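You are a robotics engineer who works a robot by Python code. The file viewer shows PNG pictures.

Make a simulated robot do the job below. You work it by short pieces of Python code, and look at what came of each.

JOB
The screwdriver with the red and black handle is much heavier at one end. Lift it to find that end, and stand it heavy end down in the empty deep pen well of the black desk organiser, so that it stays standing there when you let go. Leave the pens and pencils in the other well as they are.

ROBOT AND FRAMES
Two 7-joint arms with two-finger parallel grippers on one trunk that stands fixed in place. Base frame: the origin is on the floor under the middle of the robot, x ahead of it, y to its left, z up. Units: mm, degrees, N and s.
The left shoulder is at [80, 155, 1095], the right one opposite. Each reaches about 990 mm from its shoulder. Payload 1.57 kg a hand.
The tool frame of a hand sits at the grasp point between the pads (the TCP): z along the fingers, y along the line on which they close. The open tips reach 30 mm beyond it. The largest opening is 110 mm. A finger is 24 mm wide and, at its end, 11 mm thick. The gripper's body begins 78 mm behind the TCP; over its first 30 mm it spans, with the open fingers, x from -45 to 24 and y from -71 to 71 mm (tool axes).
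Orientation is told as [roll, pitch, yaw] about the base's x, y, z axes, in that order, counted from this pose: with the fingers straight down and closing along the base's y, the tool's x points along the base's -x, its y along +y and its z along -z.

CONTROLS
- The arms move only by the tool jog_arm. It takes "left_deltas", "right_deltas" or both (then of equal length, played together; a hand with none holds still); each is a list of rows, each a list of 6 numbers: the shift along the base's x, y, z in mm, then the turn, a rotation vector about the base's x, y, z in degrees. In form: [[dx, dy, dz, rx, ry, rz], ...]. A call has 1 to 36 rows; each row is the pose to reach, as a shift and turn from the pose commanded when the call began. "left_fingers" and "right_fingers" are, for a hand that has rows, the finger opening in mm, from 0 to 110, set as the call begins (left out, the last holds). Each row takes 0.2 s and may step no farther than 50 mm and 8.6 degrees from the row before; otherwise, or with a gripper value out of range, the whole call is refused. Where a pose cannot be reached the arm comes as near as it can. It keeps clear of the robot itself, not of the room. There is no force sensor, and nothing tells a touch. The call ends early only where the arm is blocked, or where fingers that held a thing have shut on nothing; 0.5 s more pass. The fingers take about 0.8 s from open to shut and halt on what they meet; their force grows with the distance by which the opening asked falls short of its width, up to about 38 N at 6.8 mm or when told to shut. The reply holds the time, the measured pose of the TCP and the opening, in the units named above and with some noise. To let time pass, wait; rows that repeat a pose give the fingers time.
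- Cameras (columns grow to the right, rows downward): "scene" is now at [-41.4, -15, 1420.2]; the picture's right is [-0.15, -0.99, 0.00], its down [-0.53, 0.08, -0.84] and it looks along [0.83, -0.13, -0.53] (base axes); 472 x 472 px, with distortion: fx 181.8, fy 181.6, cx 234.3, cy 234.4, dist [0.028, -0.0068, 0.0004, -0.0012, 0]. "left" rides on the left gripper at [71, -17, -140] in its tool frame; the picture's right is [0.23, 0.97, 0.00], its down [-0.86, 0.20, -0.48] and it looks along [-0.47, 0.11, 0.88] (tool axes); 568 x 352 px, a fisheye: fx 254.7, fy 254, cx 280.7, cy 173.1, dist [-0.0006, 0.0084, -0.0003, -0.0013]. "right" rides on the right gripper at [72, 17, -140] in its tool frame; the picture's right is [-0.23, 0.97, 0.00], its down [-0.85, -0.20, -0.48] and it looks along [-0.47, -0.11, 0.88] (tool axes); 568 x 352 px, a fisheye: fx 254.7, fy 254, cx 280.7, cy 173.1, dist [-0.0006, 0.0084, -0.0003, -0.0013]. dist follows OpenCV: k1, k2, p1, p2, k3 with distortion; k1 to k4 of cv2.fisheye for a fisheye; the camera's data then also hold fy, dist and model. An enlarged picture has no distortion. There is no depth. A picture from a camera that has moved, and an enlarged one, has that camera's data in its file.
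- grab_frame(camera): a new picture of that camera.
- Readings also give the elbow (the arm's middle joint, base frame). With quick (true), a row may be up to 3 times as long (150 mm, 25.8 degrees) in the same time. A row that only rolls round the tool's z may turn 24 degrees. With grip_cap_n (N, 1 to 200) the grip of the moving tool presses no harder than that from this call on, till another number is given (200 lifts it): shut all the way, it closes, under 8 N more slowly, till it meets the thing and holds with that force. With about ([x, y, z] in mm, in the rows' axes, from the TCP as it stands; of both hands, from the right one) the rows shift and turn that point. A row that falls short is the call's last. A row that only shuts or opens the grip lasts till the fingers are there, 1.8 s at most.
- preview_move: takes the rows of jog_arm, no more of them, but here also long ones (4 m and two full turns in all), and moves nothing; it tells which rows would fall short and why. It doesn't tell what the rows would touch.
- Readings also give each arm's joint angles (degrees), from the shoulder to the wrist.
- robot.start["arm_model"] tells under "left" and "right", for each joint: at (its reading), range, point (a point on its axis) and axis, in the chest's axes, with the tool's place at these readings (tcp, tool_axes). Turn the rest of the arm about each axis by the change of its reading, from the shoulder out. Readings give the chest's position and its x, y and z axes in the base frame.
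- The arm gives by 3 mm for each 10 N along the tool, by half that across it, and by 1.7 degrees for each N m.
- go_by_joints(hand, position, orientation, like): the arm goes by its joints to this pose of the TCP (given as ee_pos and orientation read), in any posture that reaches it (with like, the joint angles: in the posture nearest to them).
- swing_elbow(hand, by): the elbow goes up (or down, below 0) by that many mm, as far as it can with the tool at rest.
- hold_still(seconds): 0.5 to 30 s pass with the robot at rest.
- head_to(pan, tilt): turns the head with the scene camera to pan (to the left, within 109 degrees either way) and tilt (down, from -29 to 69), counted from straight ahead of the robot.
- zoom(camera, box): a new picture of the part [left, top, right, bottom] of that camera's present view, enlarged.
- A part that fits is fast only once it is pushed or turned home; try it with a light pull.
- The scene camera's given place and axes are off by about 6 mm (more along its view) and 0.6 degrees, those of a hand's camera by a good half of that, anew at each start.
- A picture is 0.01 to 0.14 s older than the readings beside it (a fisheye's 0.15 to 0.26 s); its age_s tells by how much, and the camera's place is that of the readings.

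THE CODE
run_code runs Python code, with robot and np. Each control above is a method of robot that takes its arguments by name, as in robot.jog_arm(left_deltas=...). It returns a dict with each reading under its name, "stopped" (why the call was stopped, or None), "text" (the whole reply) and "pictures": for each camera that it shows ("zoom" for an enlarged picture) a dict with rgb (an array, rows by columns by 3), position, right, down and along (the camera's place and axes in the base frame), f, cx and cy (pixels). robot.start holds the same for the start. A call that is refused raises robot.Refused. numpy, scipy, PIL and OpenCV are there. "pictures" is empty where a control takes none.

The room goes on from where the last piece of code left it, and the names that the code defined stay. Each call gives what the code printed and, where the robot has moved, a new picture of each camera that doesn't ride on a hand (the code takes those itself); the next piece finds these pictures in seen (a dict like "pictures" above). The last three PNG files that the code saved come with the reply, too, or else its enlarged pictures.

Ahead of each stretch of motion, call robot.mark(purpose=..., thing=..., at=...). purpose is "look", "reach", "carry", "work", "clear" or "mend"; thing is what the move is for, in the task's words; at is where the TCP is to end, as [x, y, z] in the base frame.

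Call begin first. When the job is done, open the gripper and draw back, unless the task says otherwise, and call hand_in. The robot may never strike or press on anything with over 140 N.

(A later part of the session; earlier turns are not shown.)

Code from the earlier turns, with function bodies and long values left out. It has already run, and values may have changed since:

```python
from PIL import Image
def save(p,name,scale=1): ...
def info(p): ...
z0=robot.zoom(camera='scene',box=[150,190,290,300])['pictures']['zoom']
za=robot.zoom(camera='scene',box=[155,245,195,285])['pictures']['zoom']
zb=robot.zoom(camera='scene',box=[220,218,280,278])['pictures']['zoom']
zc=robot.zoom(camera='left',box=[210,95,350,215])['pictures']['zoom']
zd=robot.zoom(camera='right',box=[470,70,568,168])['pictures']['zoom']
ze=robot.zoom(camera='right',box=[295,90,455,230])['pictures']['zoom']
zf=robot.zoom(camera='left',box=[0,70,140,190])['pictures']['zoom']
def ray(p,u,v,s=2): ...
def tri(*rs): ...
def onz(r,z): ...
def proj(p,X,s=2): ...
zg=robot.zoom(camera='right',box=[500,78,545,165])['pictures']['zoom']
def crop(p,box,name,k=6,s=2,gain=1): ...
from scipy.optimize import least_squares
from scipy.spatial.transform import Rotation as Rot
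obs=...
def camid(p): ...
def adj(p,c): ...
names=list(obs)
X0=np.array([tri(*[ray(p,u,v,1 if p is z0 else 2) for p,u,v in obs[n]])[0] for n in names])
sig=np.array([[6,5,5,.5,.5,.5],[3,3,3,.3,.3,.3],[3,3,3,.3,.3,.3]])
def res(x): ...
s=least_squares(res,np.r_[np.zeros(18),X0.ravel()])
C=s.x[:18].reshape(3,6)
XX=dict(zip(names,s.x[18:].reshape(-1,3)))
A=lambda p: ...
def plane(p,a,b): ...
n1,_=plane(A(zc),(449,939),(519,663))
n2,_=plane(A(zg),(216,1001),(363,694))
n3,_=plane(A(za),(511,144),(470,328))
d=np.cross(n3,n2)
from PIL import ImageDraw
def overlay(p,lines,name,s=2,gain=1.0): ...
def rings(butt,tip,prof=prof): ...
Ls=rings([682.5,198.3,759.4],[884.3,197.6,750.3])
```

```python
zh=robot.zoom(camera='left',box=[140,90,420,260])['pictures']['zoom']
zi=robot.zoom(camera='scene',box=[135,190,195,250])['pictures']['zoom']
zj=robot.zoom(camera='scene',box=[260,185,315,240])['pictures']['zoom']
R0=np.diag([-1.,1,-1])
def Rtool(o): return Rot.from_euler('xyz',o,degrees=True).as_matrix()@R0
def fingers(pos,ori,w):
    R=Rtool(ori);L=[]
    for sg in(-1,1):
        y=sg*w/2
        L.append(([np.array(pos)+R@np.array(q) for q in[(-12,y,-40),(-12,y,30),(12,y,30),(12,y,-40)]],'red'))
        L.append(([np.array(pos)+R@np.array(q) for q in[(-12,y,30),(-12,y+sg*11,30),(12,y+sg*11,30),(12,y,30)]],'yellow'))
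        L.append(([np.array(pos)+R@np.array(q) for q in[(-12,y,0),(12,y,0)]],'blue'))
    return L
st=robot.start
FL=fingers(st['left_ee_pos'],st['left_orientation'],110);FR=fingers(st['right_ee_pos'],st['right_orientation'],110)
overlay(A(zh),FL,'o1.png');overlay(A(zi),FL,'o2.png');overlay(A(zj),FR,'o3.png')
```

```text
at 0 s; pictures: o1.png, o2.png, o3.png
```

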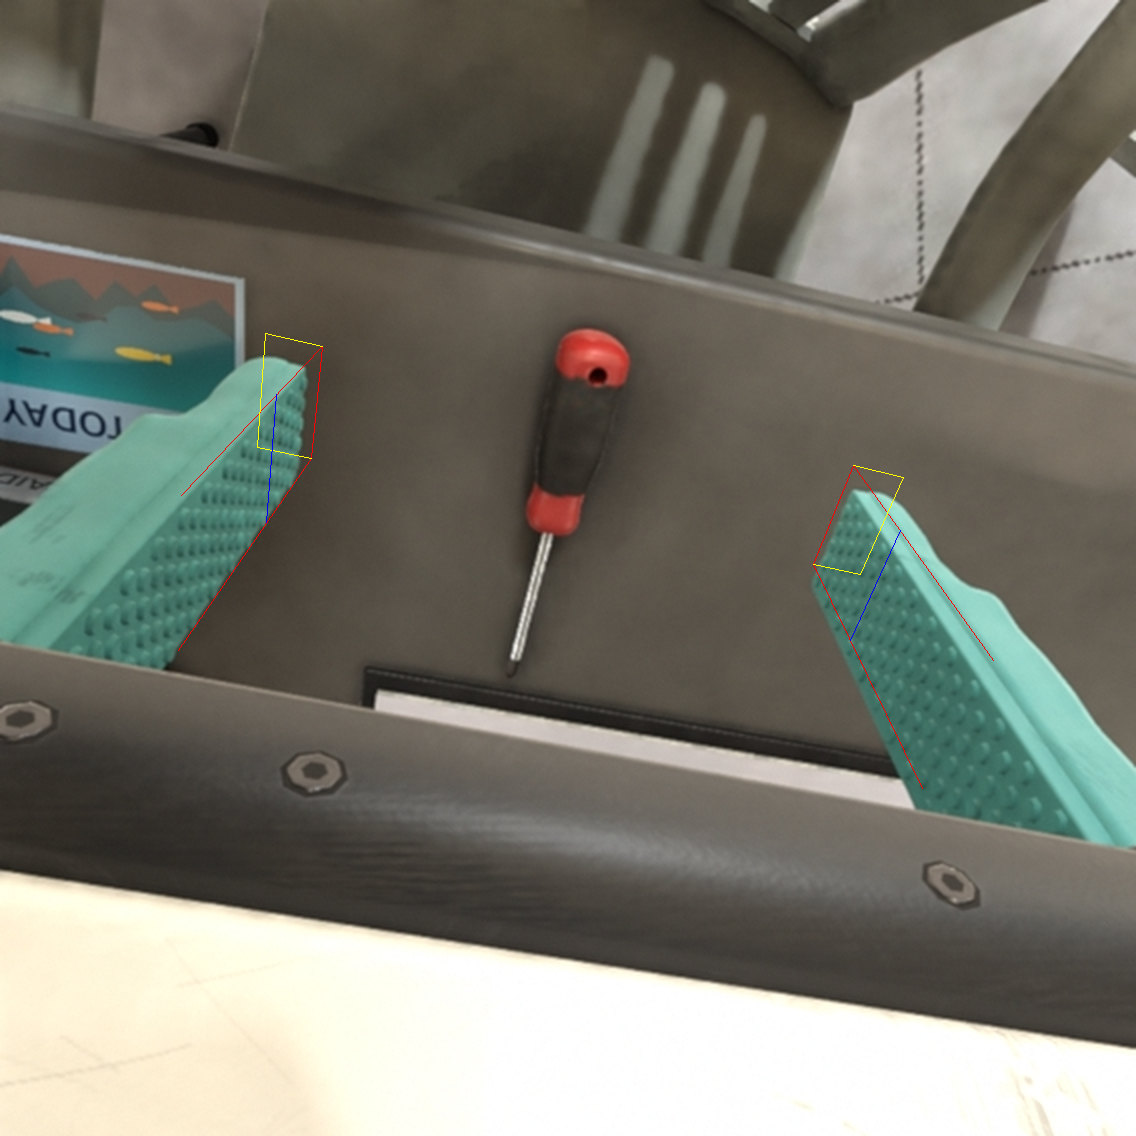

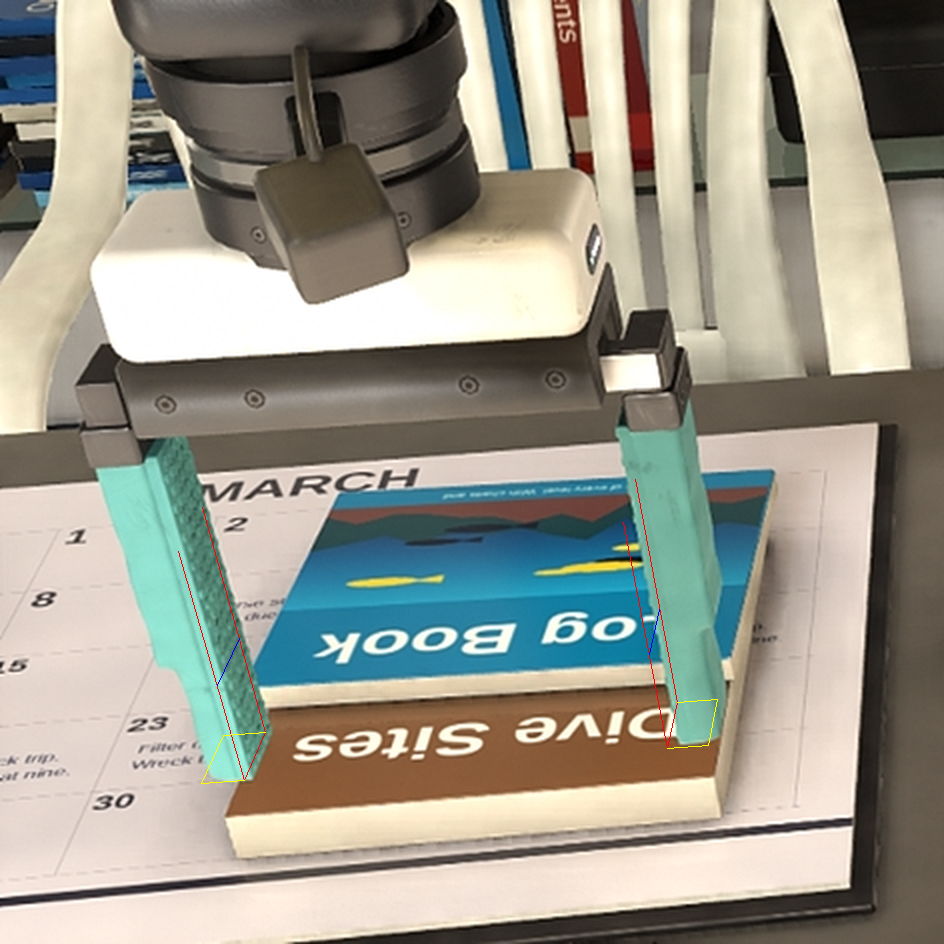

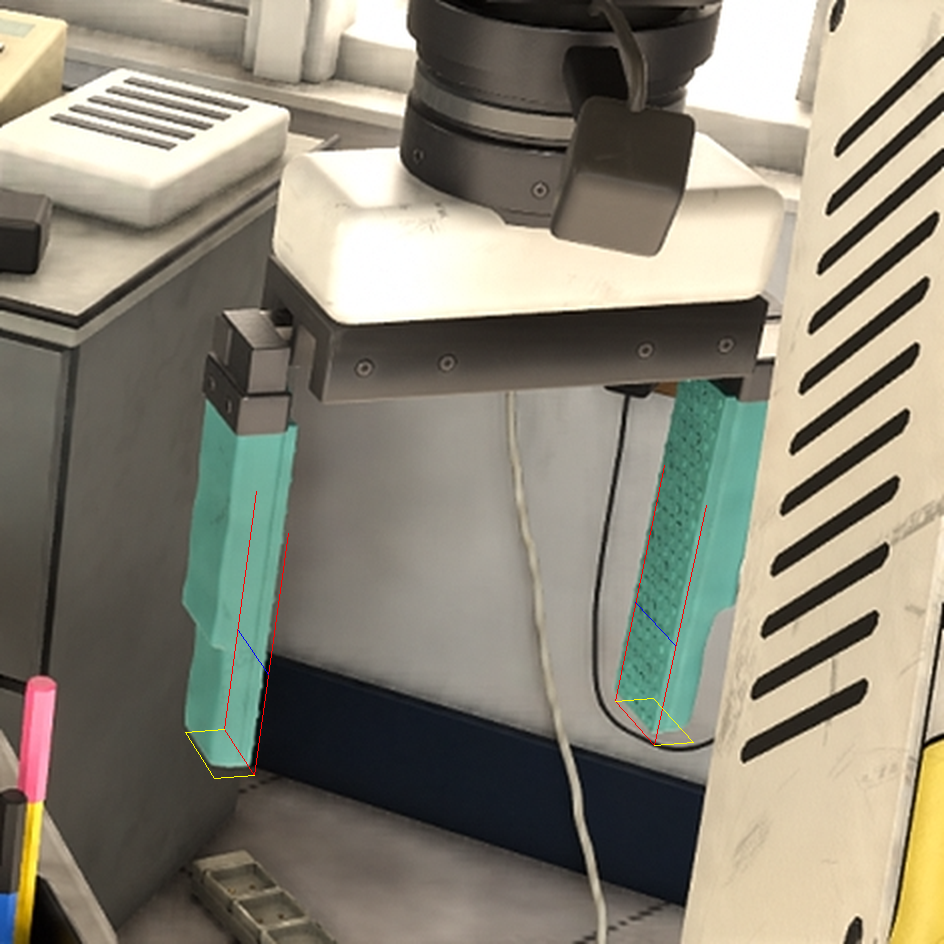

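```python
from scipy.spatial.transform import Slerp
from scipy.special import comb
cmd={'left':[np.array(st['left_ee_pos'],float),Rot.from_euler('xyz',st['left_orientation'],degrees=True)],
     'right':[np.array(st['right_ee_pos'],float),Rot.from_euler('xyz',st['right_orientation'],degrees=True)]}
E=lambda r,p,y: Rot.from_euler('xyz',[r,p,y],degrees=True)
ease=lambda t: 0.5-0.5*np.cos(np.pi*np.clip(t,0,1))
def bez(P,s):
    n=len(P)-1; return sum(comb(n,i)*s**i*(1-s)**(n-i)*np.array(P[i],float) for i in range(n+1))
def mkrows(hand,ctrl,R1,n,rs=(0,1),ts=(0,1)):
    p0,Ra=cmd[hand]; sl=Slerp([0,1],Rot.concatenate([Ra,R1])); rows=[]
    for i in range(1,n+1):
        t=i/n; s=ease((t-ts[0])/(ts[1]-ts[0])); q=ease((t-rs[0])/(rs[1]-rs[0]))
        rows.append([float(v) for v in np.r_[bez([p0]+list(ctrl),s)-p0,(sl(q)*Ra.inv()).as_rotvec(degrees=True)]])
    return rows
def go(left=None,right=None,**kw):
    a=dict(kw)
    if left is not None:a['left_deltas']=left
    if right is not None:a['right_deltas']=right
    r=robot.jog_arm(**a)
    for h,rows in(('left',left),('right',right)):
        if rows is not None:
            if r['stopped']: cmd[h]=[np.array(r[h+'_ee_pos'],float),E(*r[h+'_orientation'])]
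            else: cmd[h]=[cmd[h][0]+np.array(rows[-1][:3]),Rot.from_rotvec(rows[-1][3:],degrees=True)*cmd[h][1]]
    print(r['text']); return r
Rg=E(0,15,0); tz=Rg.apply([0,0,-1]); print(tz.tolist())
collar=np.array([773,200,755.]); G=collar-21.5*tz; print(G)
def rel(hand,p,R): return [float(v) for v in np.r_[np.array(p)-cmd[hand][0],(R*cmd[hand][1].inv()).as_rotvec(degrees=True)]]
for pit,yaw in((-50,0),(-70,0),(-50,-20),(-50,-45)):
    rows=[rel('left',G-70*tz,Rg),rel('left',G,Rg),rel('left',G+[0,0,50],Rg),rel('left',[740,100,950],E(0,-10,yaw/3)),rel('left',[720,-250,975],E(0,pit,yaw)),rel('left',[720,-250,853],E(0,pit,yaw))]
    rr=[[0]*6]*3+[[0,-200,0,0,0,0]]*3
    r=robot.preview_move(left_deltas=rows,right_deltas=rr); print(pit,yaw,r['text'])
```

```text
[-0.25881904510252074, 0.0, -0.9659258262890682]
[778.6 200.  775.8]
-50 0 left hand would fall short: row 1, 2, 3 (row 1: the arm is stretched; short by 38.0 mm and 2.0 degrees; another posture of the arm reaches the last pose)
-70 0 left hand would fall short: row 1, 2, 3 (row 1: the arm is stretched; short by 38.0 mm and 2.0 degrees; another posture of the arm reaches the last pose)
-50 -20 left hand would fall short: row 1, 2, 3 (row 1: the arm is stretched; short by 38.0 mm and 2.0 degrees; another posture of the arm reaches the last pose)
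-50 -45 left hand would fall short: row 1, 2, 3 (row 1: the arm is stretched; short by 38.0 mm and 2.0 degrees; another posture of the arm reaches the last pose)
at 0 s; pictures: scene
```

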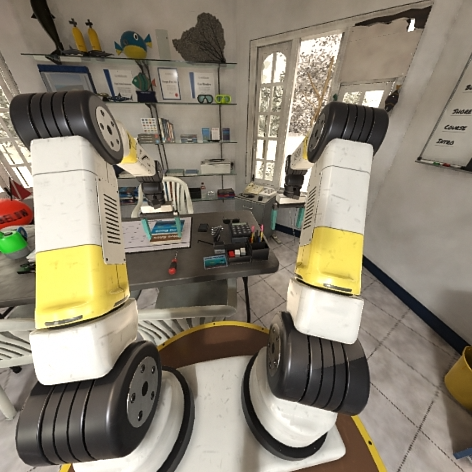

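```python
Rg=E(0,0,0); G=np.array([773,200,775.])
for pit,yaw in((-50,0),(-70,0),(-50,-20),(-50,-45)):
    rows=[rel('left',G+[0,0,60],Rg),rel('left',G,Rg),rel('left',G+[-10,0,60],Rg),rel('left',[720,100,950],E(0,-20,yaw/3)),rel('left',[720,-250,975],E(0,pit,yaw)),rel('left',[720,-250,853],E(0,pit,yaw))]
    rr=[[0]*6]*3+[[0,-200,0,0,0,0]]*3
    r=robot.preview_move(left_deltas=rows,right_deltas=rr); print(pit,yaw,r['text'])
print({k:v for k,v in r.items() if k!='pictures'})
```

```text
-50 0 every row is in reach
-70 0 every row is in reach
-50 -20 every row is in reach
-50 -45 every row is in reach
{'stopped': None, 'text': 'every row is in reach', 'every row is in reach': ''}
at 0 s; pictures: scene
```

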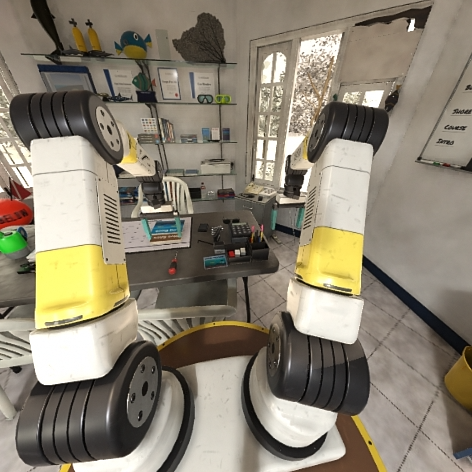

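```python
SD='screwdriver with the red and black handle'
robot.mark(purpose='reach',thing=SD,at=G.tolist())
r=go(left=mkrows('left',[[765,199,930],G+[0,0,50]],Rg,11),left_fingers=56)
z1=robot.zoom(camera='left',box=[150,10,410,250])['pictures']['zoom']
z2=robot.zoom(camera='scene',box=[150,230,205,285])['pictures']['zoom']
z3=robot.zoom(camera='right',box=[500,78,555,165])['pictures']['zoom']
FL=fingers(r['left_ee_pos'],r['left_orientation'],r['left_grip_width'])
overlay(adj(z1,C[1]),FL,'o1.png');overlay(adj(z2,C[0]),FL,'o2.png');overlay(adj(z3,C[2]),FL,'o3.png');r1=r;print(info(z1))
```

```text
clock: 2.8
left_ee_pos: [771.8, 199.5, 825.1]
left_orientation: [0.1, 0.1, 0.0]
left_grip_width: 56.1
left_joint angles: [0.9, 65.3, -6.9, 55.9, -3.4, 58.2, -2.0]
left_elbow: [451.0, 185.4, 1222.9]
right_ee_pos: [635.5, -352.0, 1031.3]
right_orientation: [0.0, 0.1, 0.0]
right_grip_width: 110.0
right_joint angles: [16.6, 31.9, -0.2, 81.3, -9.6, 64.3, -12.8]
right_elbow: [310.6, -271.3, 1392.6]
left joints allow a turn about the tool's z of: [190.0, -200.0]
chest position: [83.3, 0.4, 1094.8]
chest axes: [[1.0, 0.0, -0.0041], [0.0, 1.0, 0.0004], [0.0041, -0.0004, 1.0]]
head pan, tilt: [-8.8, 32.1]
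{'position': [701.0, 183.5, 965.5], 'right': [-0.2248, 0.9744, 0.001], 'down': [0.855, 0.1968, 0.4799], 'along': [0.4673, 0.1088, -0.8774], 'f': 427.8, 'cx': 285.6, 'cy': 389.2, 'age_s': 0.23}
at 3 s; pictures: scene, o1.png, o2.png, o3.png
```

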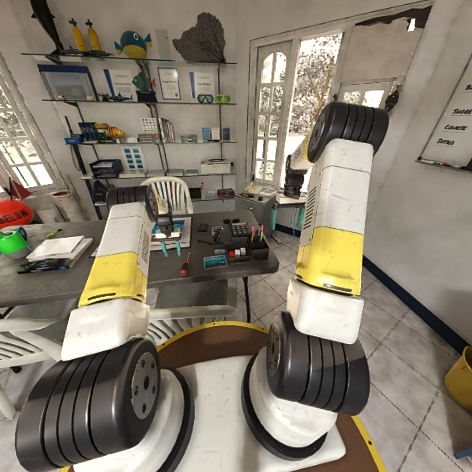

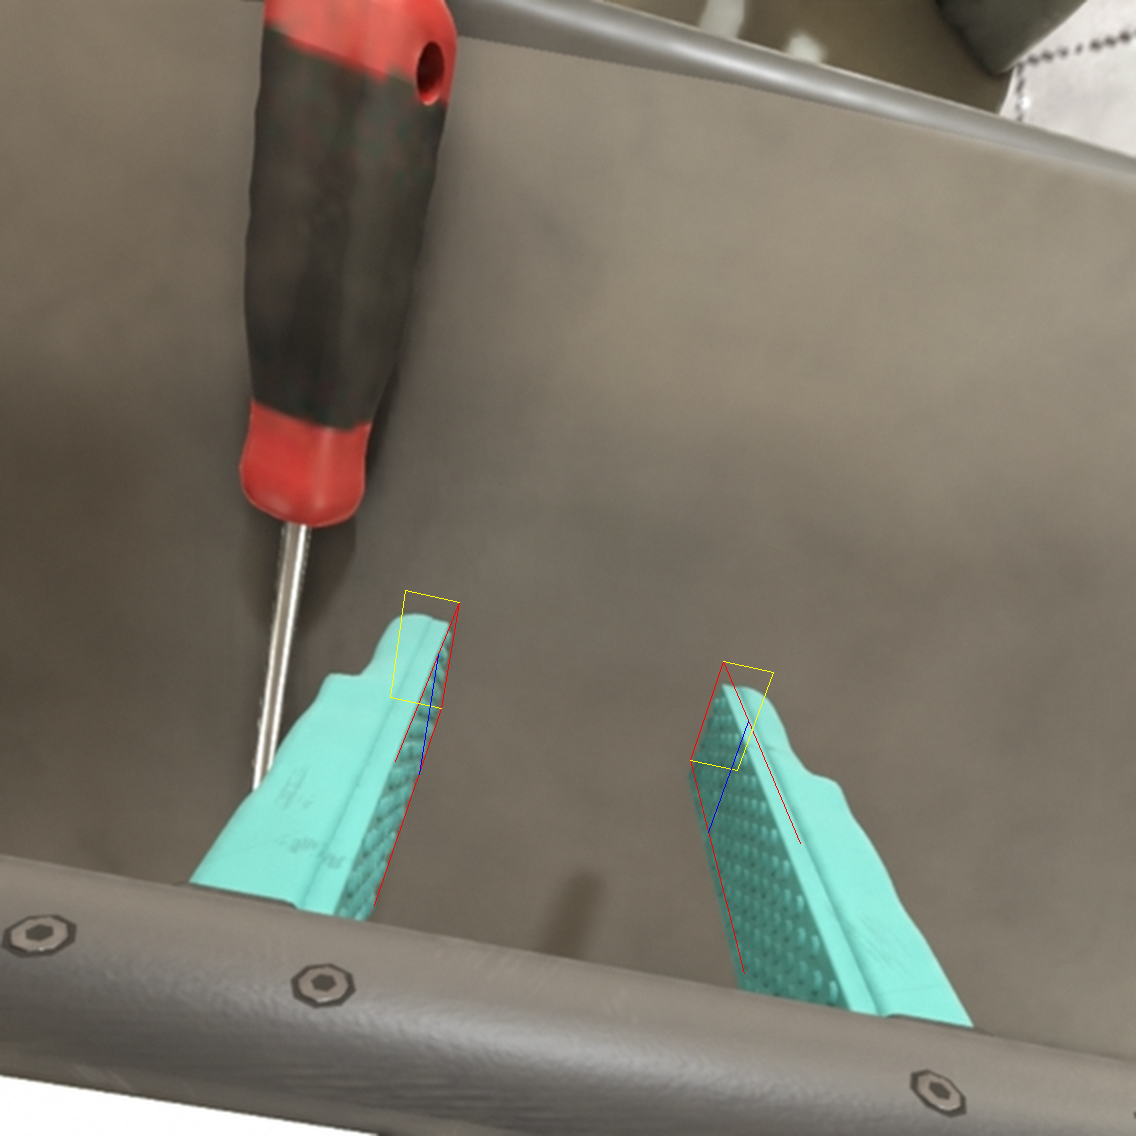

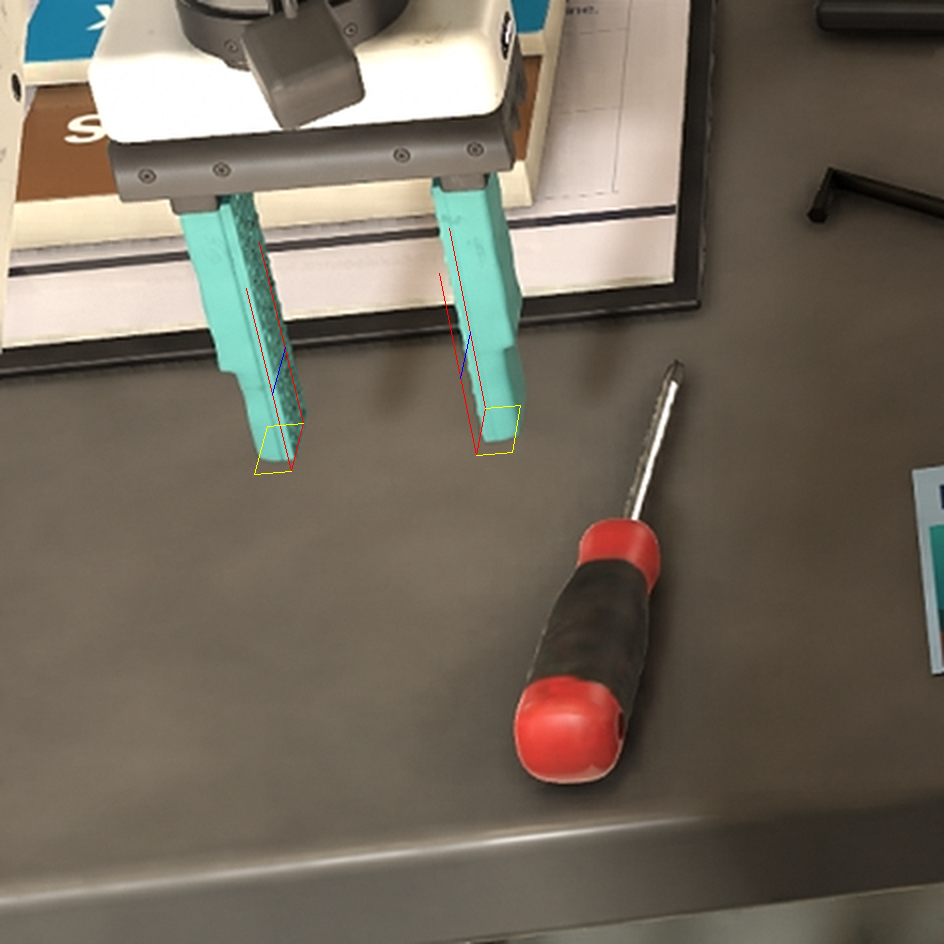

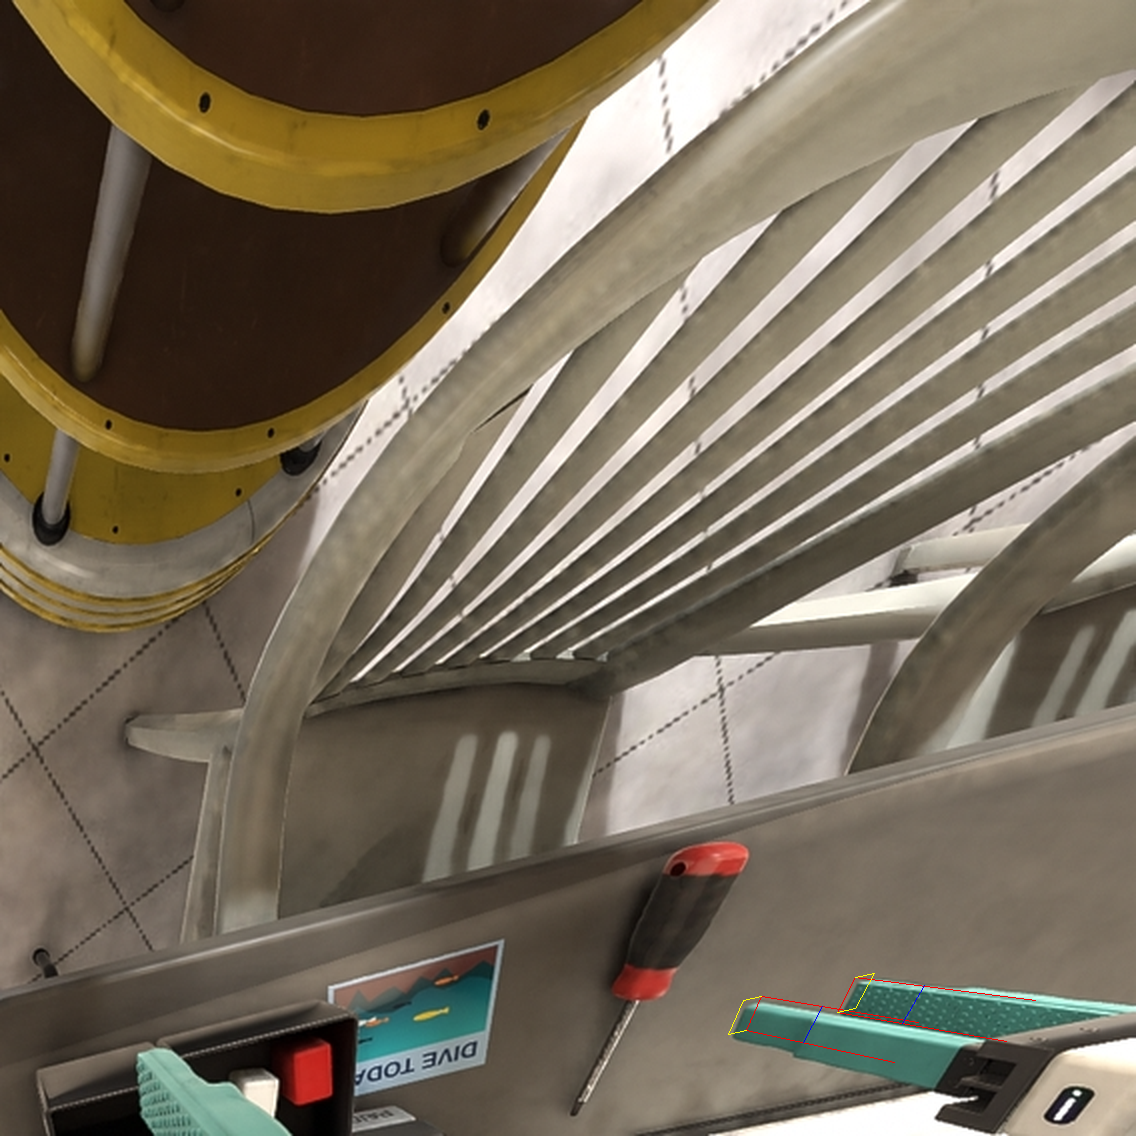

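```python
import time
z4=robot.zoom(camera='scene',box=[150,230,205,285])['pictures']['zoom']
z5=robot.zoom(camera='left',box=[130,0,400,270])['pictures']['zoom']
z6=robot.zoom(camera='right',box=[490,70,535,160])['pictures']['zoom']
z7=robot.zoom(camera='scene',box=[150,190,290,300])['pictures']['zoom']
def redc(p):
    a=np.asarray(p['rgb']).astype(float);m=(a[...,0]>120)&(a[...,0]>2*a[...,1]);return np.argwhere(m).mean(0)[::-1],m.sum()
print(redc(z2),redc(z4))
save(z5,'o1.png',2);save(z6,'o2.png',2);save(z7,'o3.png',2)
for z in(z4,z5,z6):print(info(z))
```

```text
(array([289.9, 340.1]), np.int64(2796)) (array([290. , 340.1]), np.int64(2793))
{'position': [-40.7, -15.0, 1420.3], 'right': [-0.153, -0.9882, 0.0002], 'down': [-0.5289, 0.0817, -0.8447], 'along': [0.8348, -0.1293, -0.5352], 'f': 1564.1, 'cx': 721.3, 'cy': 37.7, 'age_s': 0.028}
{'position': [701.0, 183.6, 965.6], 'right': [-0.2249, 0.9744, 0.001], 'down': [0.8551, 0.1969, 0.4798], 'along': [0.4672, 0.1088, -0.8774], 'f': 395.5, 'cx': 325.6, 'cy': 380.6, 'age_s': 0.229}
{'position': [565.3, -335.6, 1169.9], 'right': [0.2279, 0.9736, -0.0002], 'down': [0.8555, -0.2001, 0.4777], 'along': [0.465, -0.109, -0.8785], 'f': 916.0, 'cx': -981.2, 'cy': 629.5, 'age_s': 0.209}
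at 3 s; pictures: o1.png, o2.png, o3.png
```

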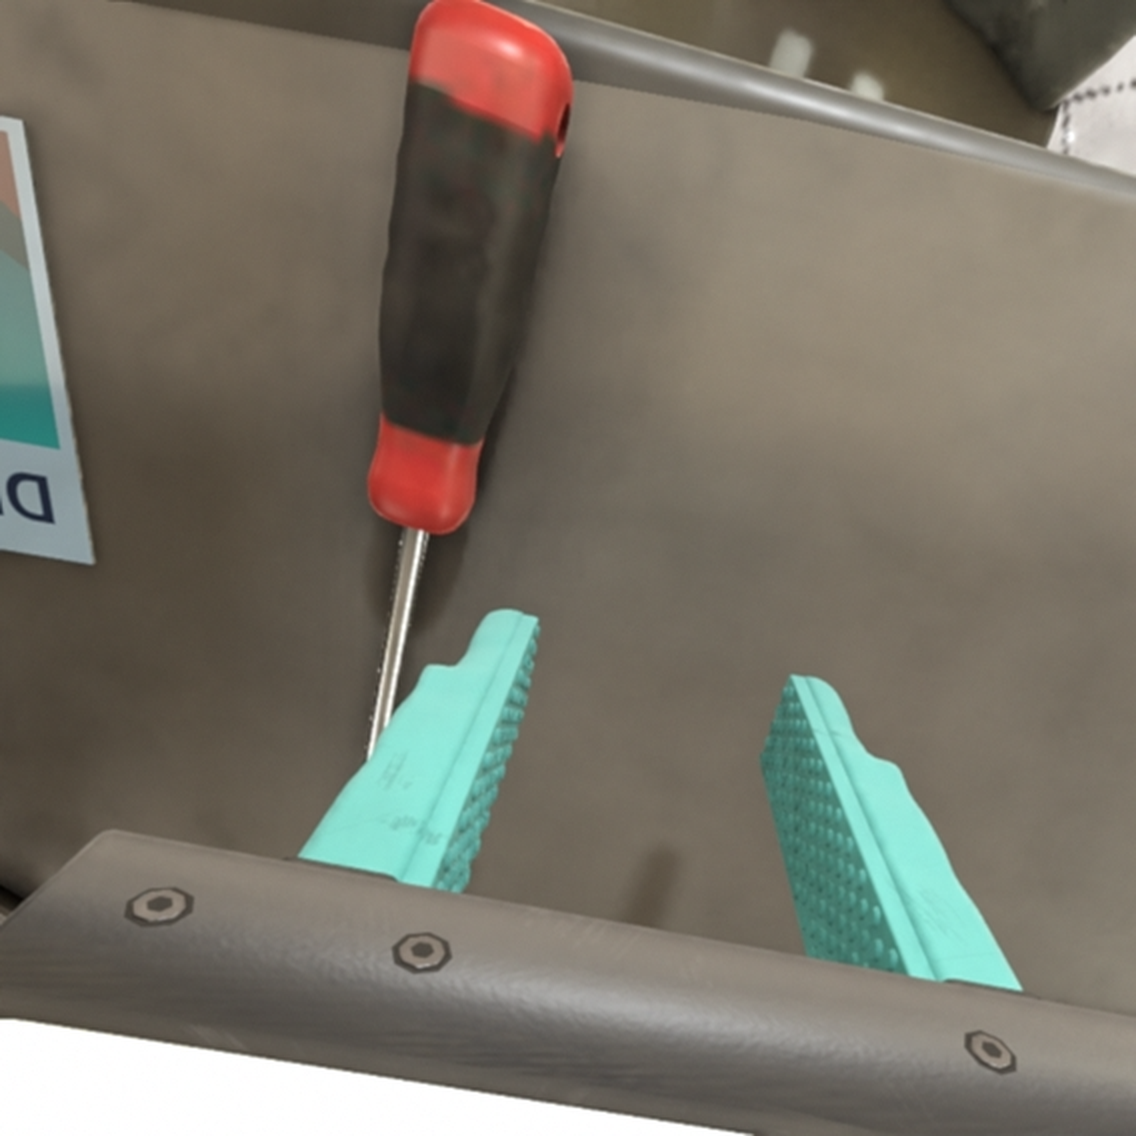

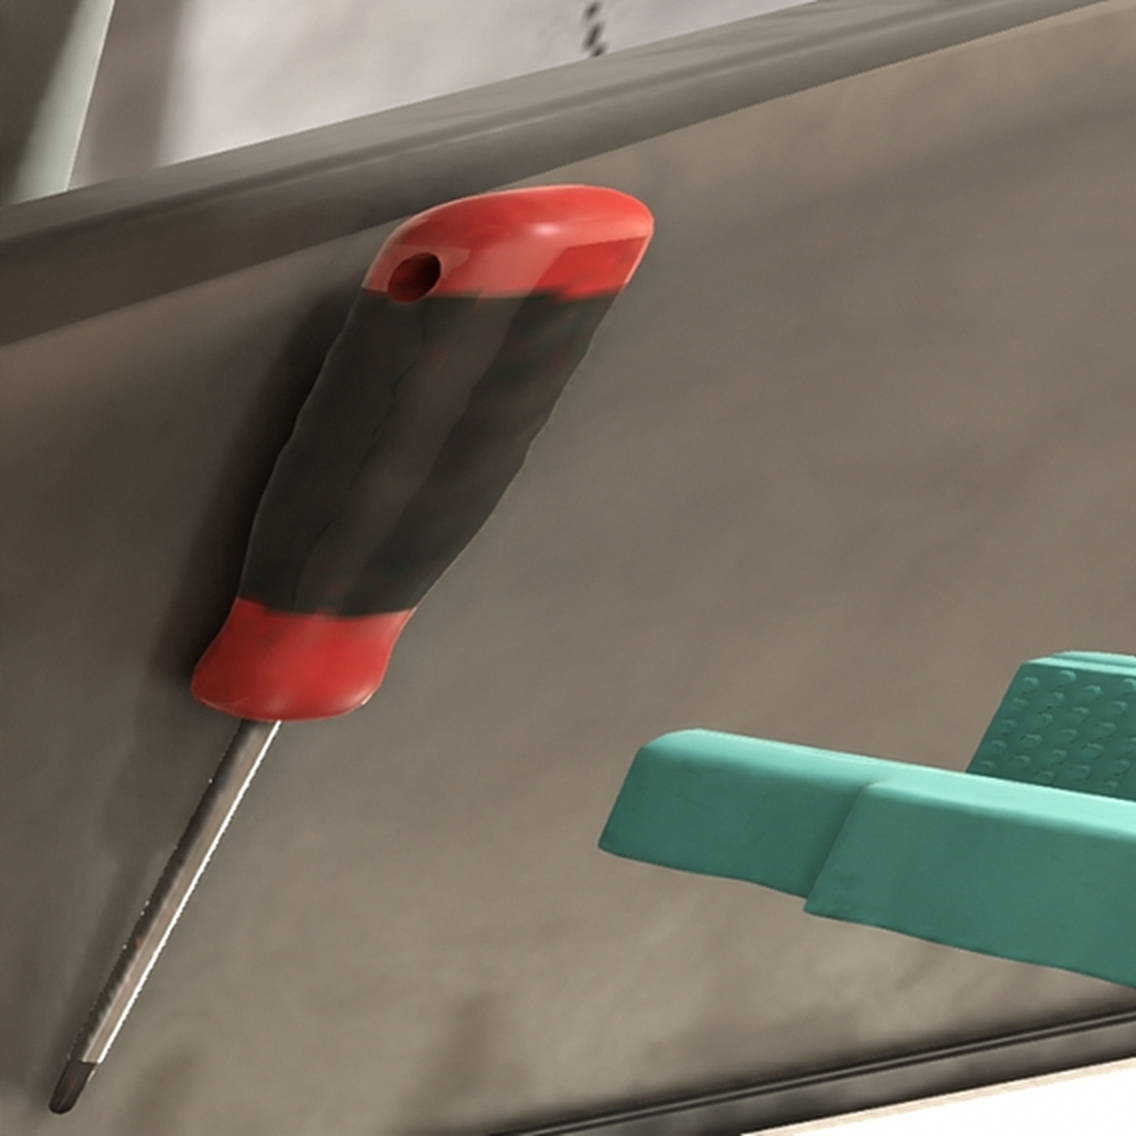

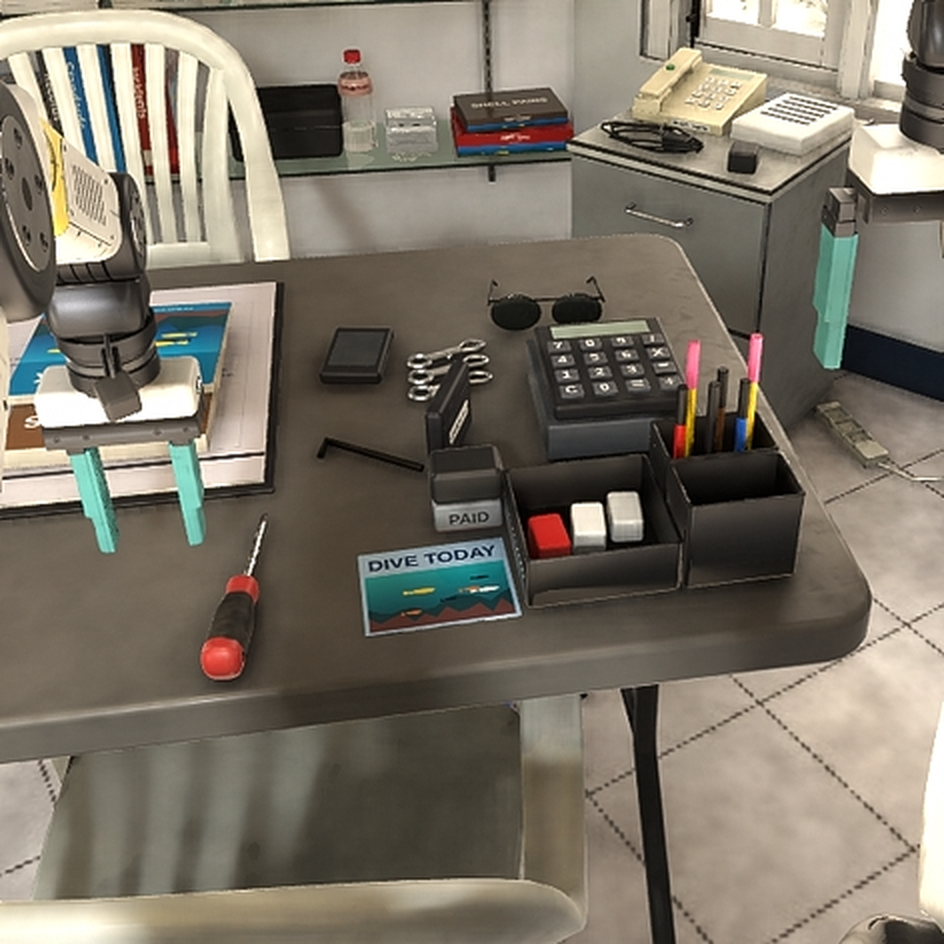

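```python
obs.pop('trayFL',None)
obs['cardL']=[(z7,364,636),(zd,509,932),(zf,891,917),(z5,22,119),(z2,932,673)]
obs['cardFL']=[(z7,358,556),(zd,491,1055),(z5,94,563),(z2,912,468)]
obs['tip2']=[(z2,678,361),(z6,58,1112)]
obs['band2']=[(z2,672,382),(z6,84,1062)]
obs['wNLb']=[(zb,497,692),(zf,535,864)]
names=list(obs)
X0=np.array([tri(*[ray(p,u,v) for p,u,v in obs[n]])[0] for n in names])
P1=np.array(r1['left_ee_pos']);R1=Rtool(r1['left_orientation']);P0=np.array(st['left_ee_pos']);R00=Rtool(st['left_orientation'])
PR=np.array(st['right_ee_pos']);RR=Rtool(st['right_orientation'])
fobs=[(z5,538,617,P1,R1,1,-28),(z5,791,675,P1,R1,1,28),(z5,761,762,P1,R1,-1,28),(z6,1025,662,P1,R1,1,28),(z2,293,461,P1,R1,1,28),(z2,484,441,P1,R1,1,-28),
      (zh,305,369,P0,R00,1,-55),(zh,853,491,P0,R00,1,55),(zh,813,577,P0,R00,-1,55),(ze,345,386,PR,RR,1,55),(ze,355,552,PR,RR,-1,55),(zj,250,767,PR,RR,1,55),(zj,655,735,PR,RR,1,-55),(zj,617,699,PR,RR,-1,-55)]
def res(x):
    C=x[:18].reshape(3,6);hw,tz,dy=x[18:21];X=x[21:].reshape(-1,3);r=list((C/sig).ravel())+[(hw-11)/1.5,(tz-29.5)/0.7,dy/1]
    for n,P in zip(names,X):
        for p,u,v in obs[n]:
            o,d=ray(adj(p,C[camid(p)]),u,v); r+=list(np.cross(P-o,d)/0.8)
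    for p,u,v,P,R,sx,y in fobs:
        o,d=ray(adj(p,C[camid(p)]),u,v); r+=list(np.cross(P+R@[sx*hw,y+np.sign(y)*dy,tz]-o,d)/0.8)
    zz=[X[names.index(k)][2] for k in('cardR','cardL','cardFL','cardFR')]
    return np.array(r+list((np.array(zz)-np.mean(zz))/0.5))
s=least_squares(res,np.r_[np.zeros(18),11,30,0,X0.ravel()],loss='soft_l1')
C=s.x[:18].reshape(3,6);XX=dict(zip(names,s.x[21:].reshape(-1,3)))
print(np.round(C,2).tolist(),s.x[18:21],s.cost)
for n in names: print(n,XX[n],tri(*[ray(A(p),u,v) for p,u,v in obs[n]])[1])
print('collar',tri(ray(A(z2),620,556),ray(A(z5),422,487),ray(A(z6),288,683)))
print('buttring',tri(ray(A(z2),569,732),ray(A(z5),494,60),ray(A(z6),520,232)))
```

```text
[[-0.84, -0.1, 2.22, -0.12, 0.23, 0.49], [0.04, -0.93, -2.47, -0.23, 0.06, 0.23], [-5.18, 0.95, 3.24, 0.03, 0.18, 0.18]] [11.2 29.6  1. ] 25.835653945975093
tip [882.1 199.7 745.5] [0.3, 0.1, 0.3]
tipband [867.1 199.1 748.2] [0.3, 0.3, 0.4]
hole [691.9 202.8 770.6] [0.6, 0.2, 0.4]
pad [897.7 117.7 742. ] [0.0, 0.0]
cardR [700.  -88.4 741.8] [0.4, 0.3, 0.4, 0.2]
cardL [693.3  36.5 741.9] [1.1, 1.1, 1.0, 0.6, 0.4]
cardFL [793.5  42.3 742. ] [0.3, 0.5, 0.9, 0.5]
cardFR [804.9 -83.2 741.7] [1.4, 1.4]
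wNR [ 716.5 -321.1  826.4] [0.7, 0.9, 0.4]
wFR [ 778.5 -318.8  826.1] [0.4, 0.2, 0.5]
wNL [ 713.2 -225.5  826.7] [0.1, 0.1]
wFL [ 773.6 -222.4  826.5] [0.8, 0.8]
wNRb [ 715.8 -320.1  744.1] [0.4, 0.4]
wNLb [ 713.1 -225.9  745.7] [2.6, 2.6]
trayNL [709.1 -94.9 789.9] [0.7, 0.2, 0.9]
pink1 [ 816.1 -247.9  917.3] [0.2, 0.2]
pink2 [ 817.8 -301.4  918. ] [0.0, 0.0]
tip2 [858.5 122.5 746.4] [0.4, 0.4]
band2 [844.2 123.4 748.1] [0.7, 0.7]
collar (array([749.3, 133.5, 754. ]), [0.5, 1.1, 1.5])
buttring (array([662.9, 141.2, 760.9]), [0.1, 0.2, 0.1])
at 3 s; pictures: none, as the robot has not moved
```

```python
G=np.array([751.8,133.6,773.3]); Rg=E(0,0,-5.5)
rows=mkrows('left',[[758,140,830],[G[0],G[1]-1,828],G],Rg,9)
print(np.array(rows)[:,:3]+cmd['left'][0])
zz=robot.zoom(camera='scene',box=[150,230,205,285])['pictures']['zoom']
assert np.linalg.norm(redc(zz)[0]-redc(z4)[0])<2
robot.mark(purpose='reach',thing=SD,at=G.tolist())
r=go(left=rows)
def look(r,lb=[130,0,400,270],sb=[160,230,215,285],rb=[490,70,535,160],extra=[]):
    zs=[robot.zoom(camera=c,box=b)['pictures']['zoom'] for c,b in(('left',lb),('scene',sb),('right',rb))]
    for i,z in enumerate(zs): overlay(adj(z,C[[1,0,2][i]]),extra,f'o{i+1}.png')
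    return zs
v2=look(r)
```

```text
[[771.7 194.7 825.4]
 [768.1 181.  826.4]
 [763.4 164.2 826.7]
 [758.7 149.4 824.4]
 [755.2 139.8 817.3]
 [753.  135.1 805.2]
 [752.1 133.7 790.4]
 [751.8 133.5 778.1]
 [751.8 133.6 773.3]]
clock: 6.1
left_ee_pos: [750.4, 133.5, 774.1]
left_orientation: [0.0, 0.0, -5.3]
left_grip_width: 56.1
left_joint angles: [-3.8, 67.1, -6.1, 63.3, -4.6, 49.8, -0.8]
left_elbow: [455.3, 151.7, 1212.1]
right_ee_pos: [635.5, -352.1, 1031.2]
right_orientation: [0.1, 0.1, 0.0]
right_grip_width: 110.0
right_joint angles: [16.6, 32.0, -0.2, 81.3, -9.6, 64.3, -12.8]
right_elbow: [310.6, -271.3, 1392.6]
left joints allow a turn about the tool's z of: [190.0, -200.0]
chest position: [83.3, 0.2, 1094.8]
chest axes: [[1.0, 0.0, -0.0041], [0.0, 1.0, 0.0006], [0.0041, -0.0006, 1.0]]
head pan, tilt: [-8.8, 32.1]
at 6 s; pictures: scene, o1.png, o2.png, o3.png
```

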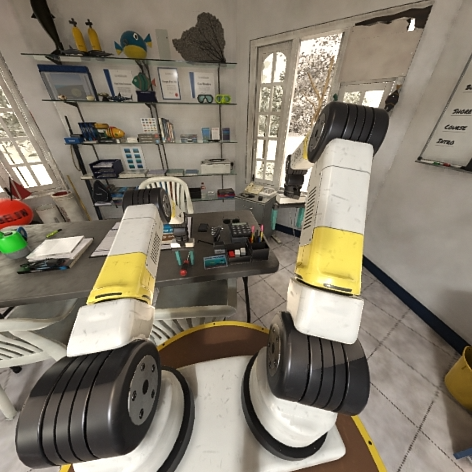

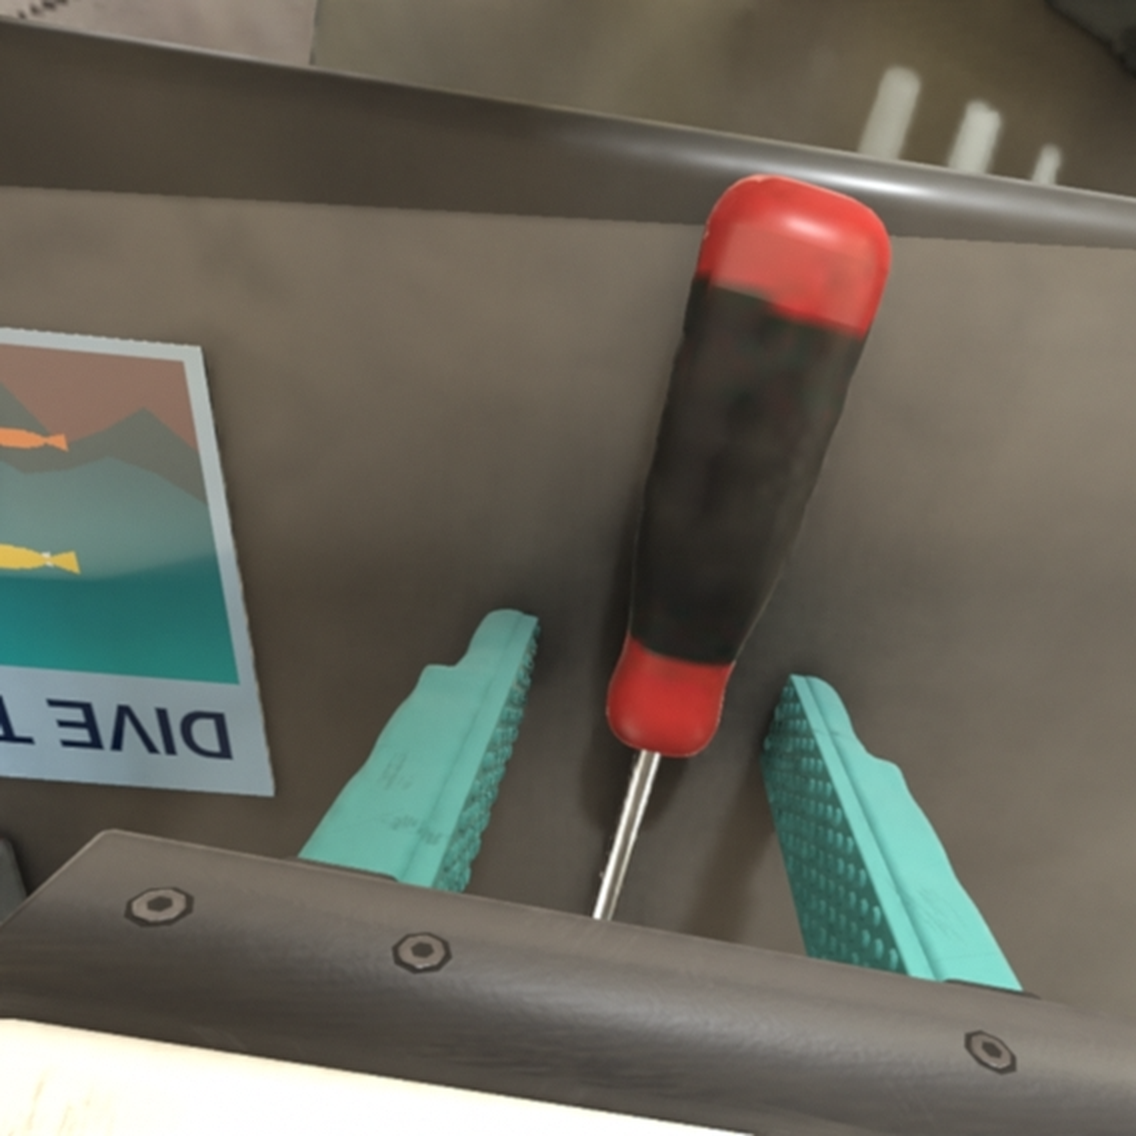

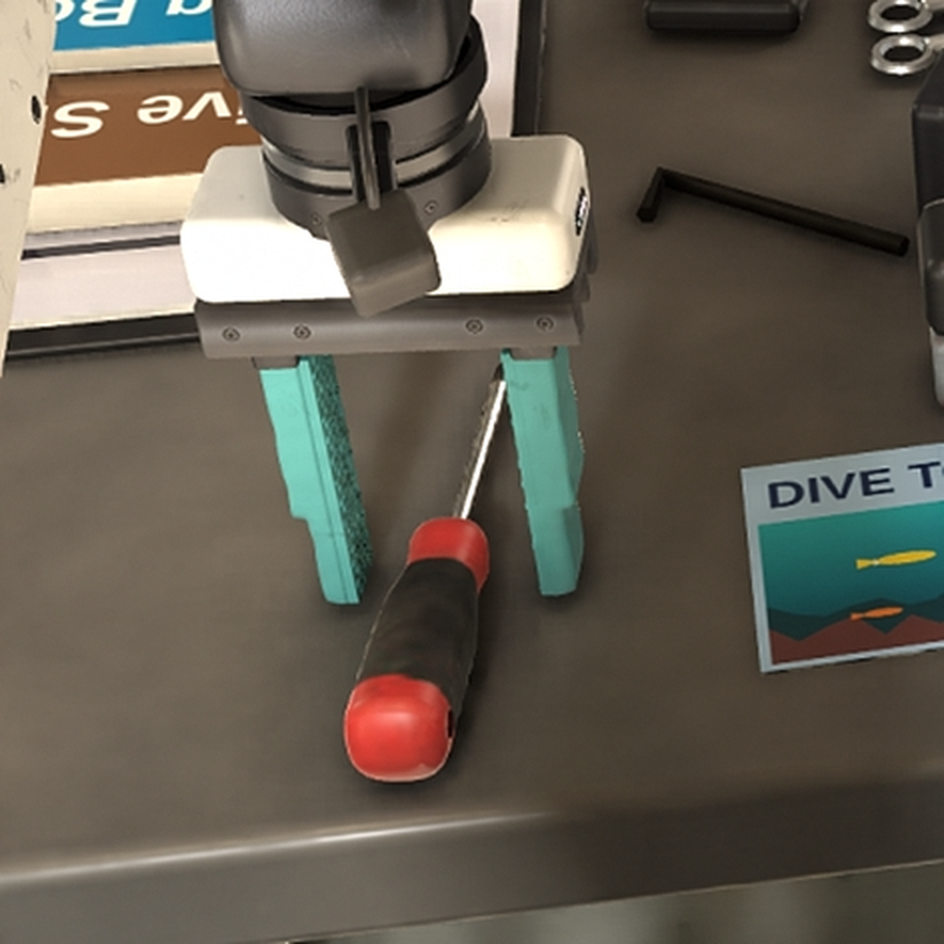

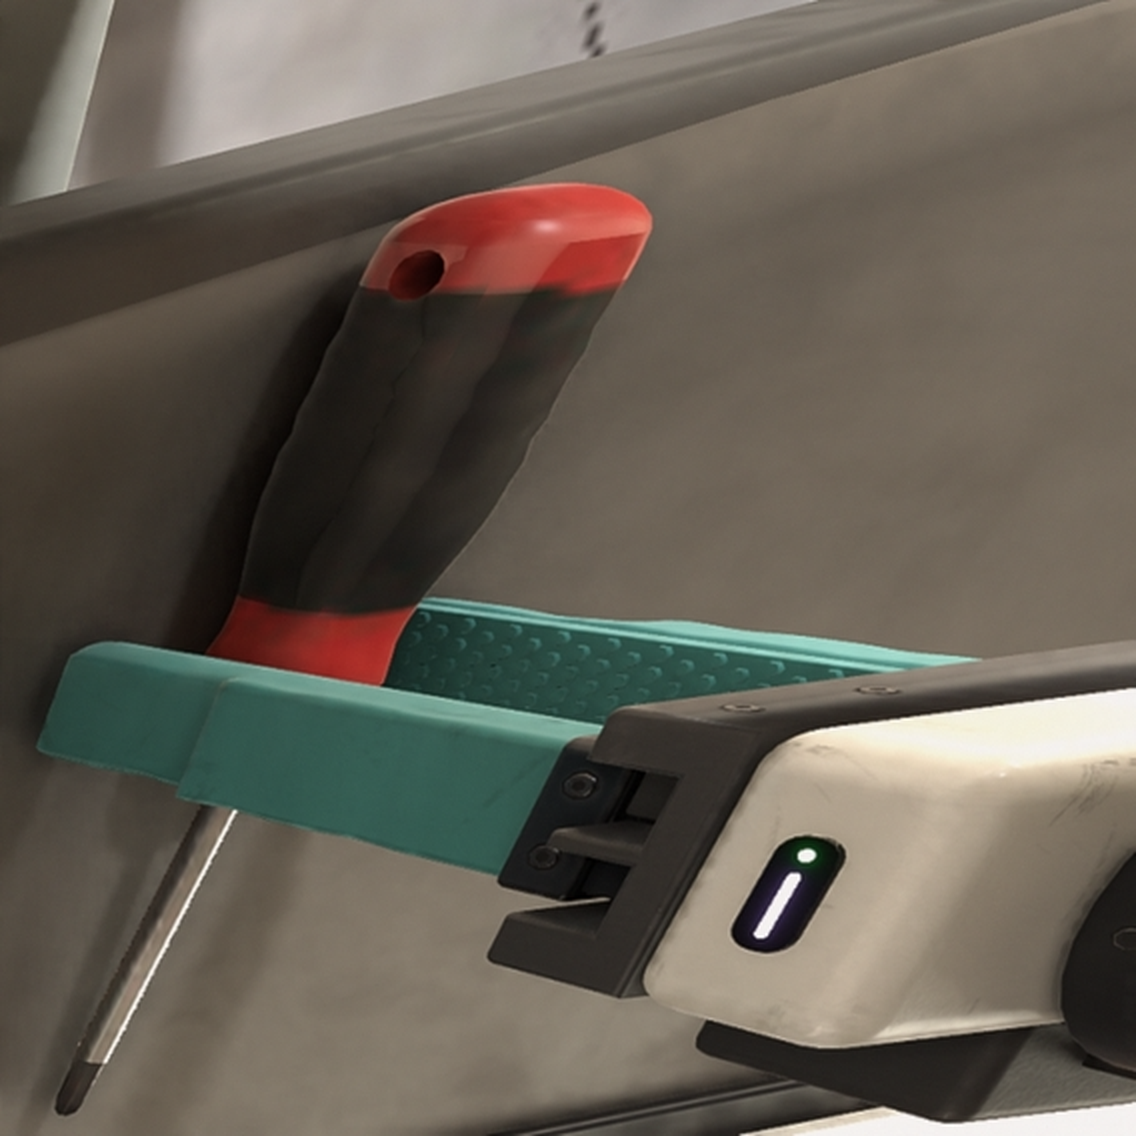

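```python
robot.mark(purpose='reach',thing=SD,at=G.tolist())
r=go(left=[[0]*6],left_fingers=0,grip_cap_n=2)
w=r['left_grip_width']
if 20<w<31:
    robot.mark(purpose='work',thing='lift the screwdriver to find its heavy end',at=(G+[0,0,25]).tolist())
    r=go(left=mkrows('left',[G+[0,0,25]],Rg,6))
v3=look(r);r3=r
```

```text
clock: 8.9
left_ee_pos: [749.0, 132.8, 775.5]
left_orientation: [0.2, -0.3, -5.6]
left_grip_width: 24.1
left_joint angles: [-4.0, 66.8, -6.1, 63.9, -4.9, 49.3, -1.0]
left_elbow: [454.4, 152.3, 1216.5]
right_ee_pos: [635.5, -352.1, 1031.2]
right_orientation: [0.1, 0.1, 0.0]
right_grip_width: 110.0
right_joint angles: [16.6, 32.0, -0.2, 81.3, -9.6, 64.3, -12.8]
right_elbow: [310.6, -271.3, 1392.6]
left joints allow a turn about the tool's z of: [190.0, -200.0]
chest position: [83.2, 0.2, 1094.9]
chest axes: [[1.0, 0.0, -0.004], [0.0, 1.0, 0.0006], [0.004, -0.0006, 1.0]]
head pan, tilt: [-8.8, 32.1]
clock: 10.5
left_ee_pos: [749.9, 133.3, 799.3]
left_orientation: [0.2, -0.3, -5.6]
left_grip_width: 24.1
left_joint angles: [-4.3, 64.4, -6.1, 64.6, -4.9, 51.0, -1.0]
left_elbow: [446.9, 151.9, 1232.2]
right_ee_pos: [635.5, -352.1, 1031.2]
right_orientation: [0.1, 0.1, 0.0]
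right_grip_width: 110.0
right_joint angles: [16.6, 32.0, -0.2, 81.3, -9.6, 64.3, -12.8]
right_elbow: [310.6, -271.3, 1392.6]
left joints allow a turn about the tool's z of: [190.0, -200.0]
chest position: [83.3, 0.2, 1094.8]
chest axes: [[1.0, 0.0, -0.0041], [0.0, 1.0, 0.0006], [0.0041, -0.0006, 1.0]]
head pan, tilt: [-8.8, 32.1]
at 10 s; pictures: scene, o1.png, o2.png, o3.png
```

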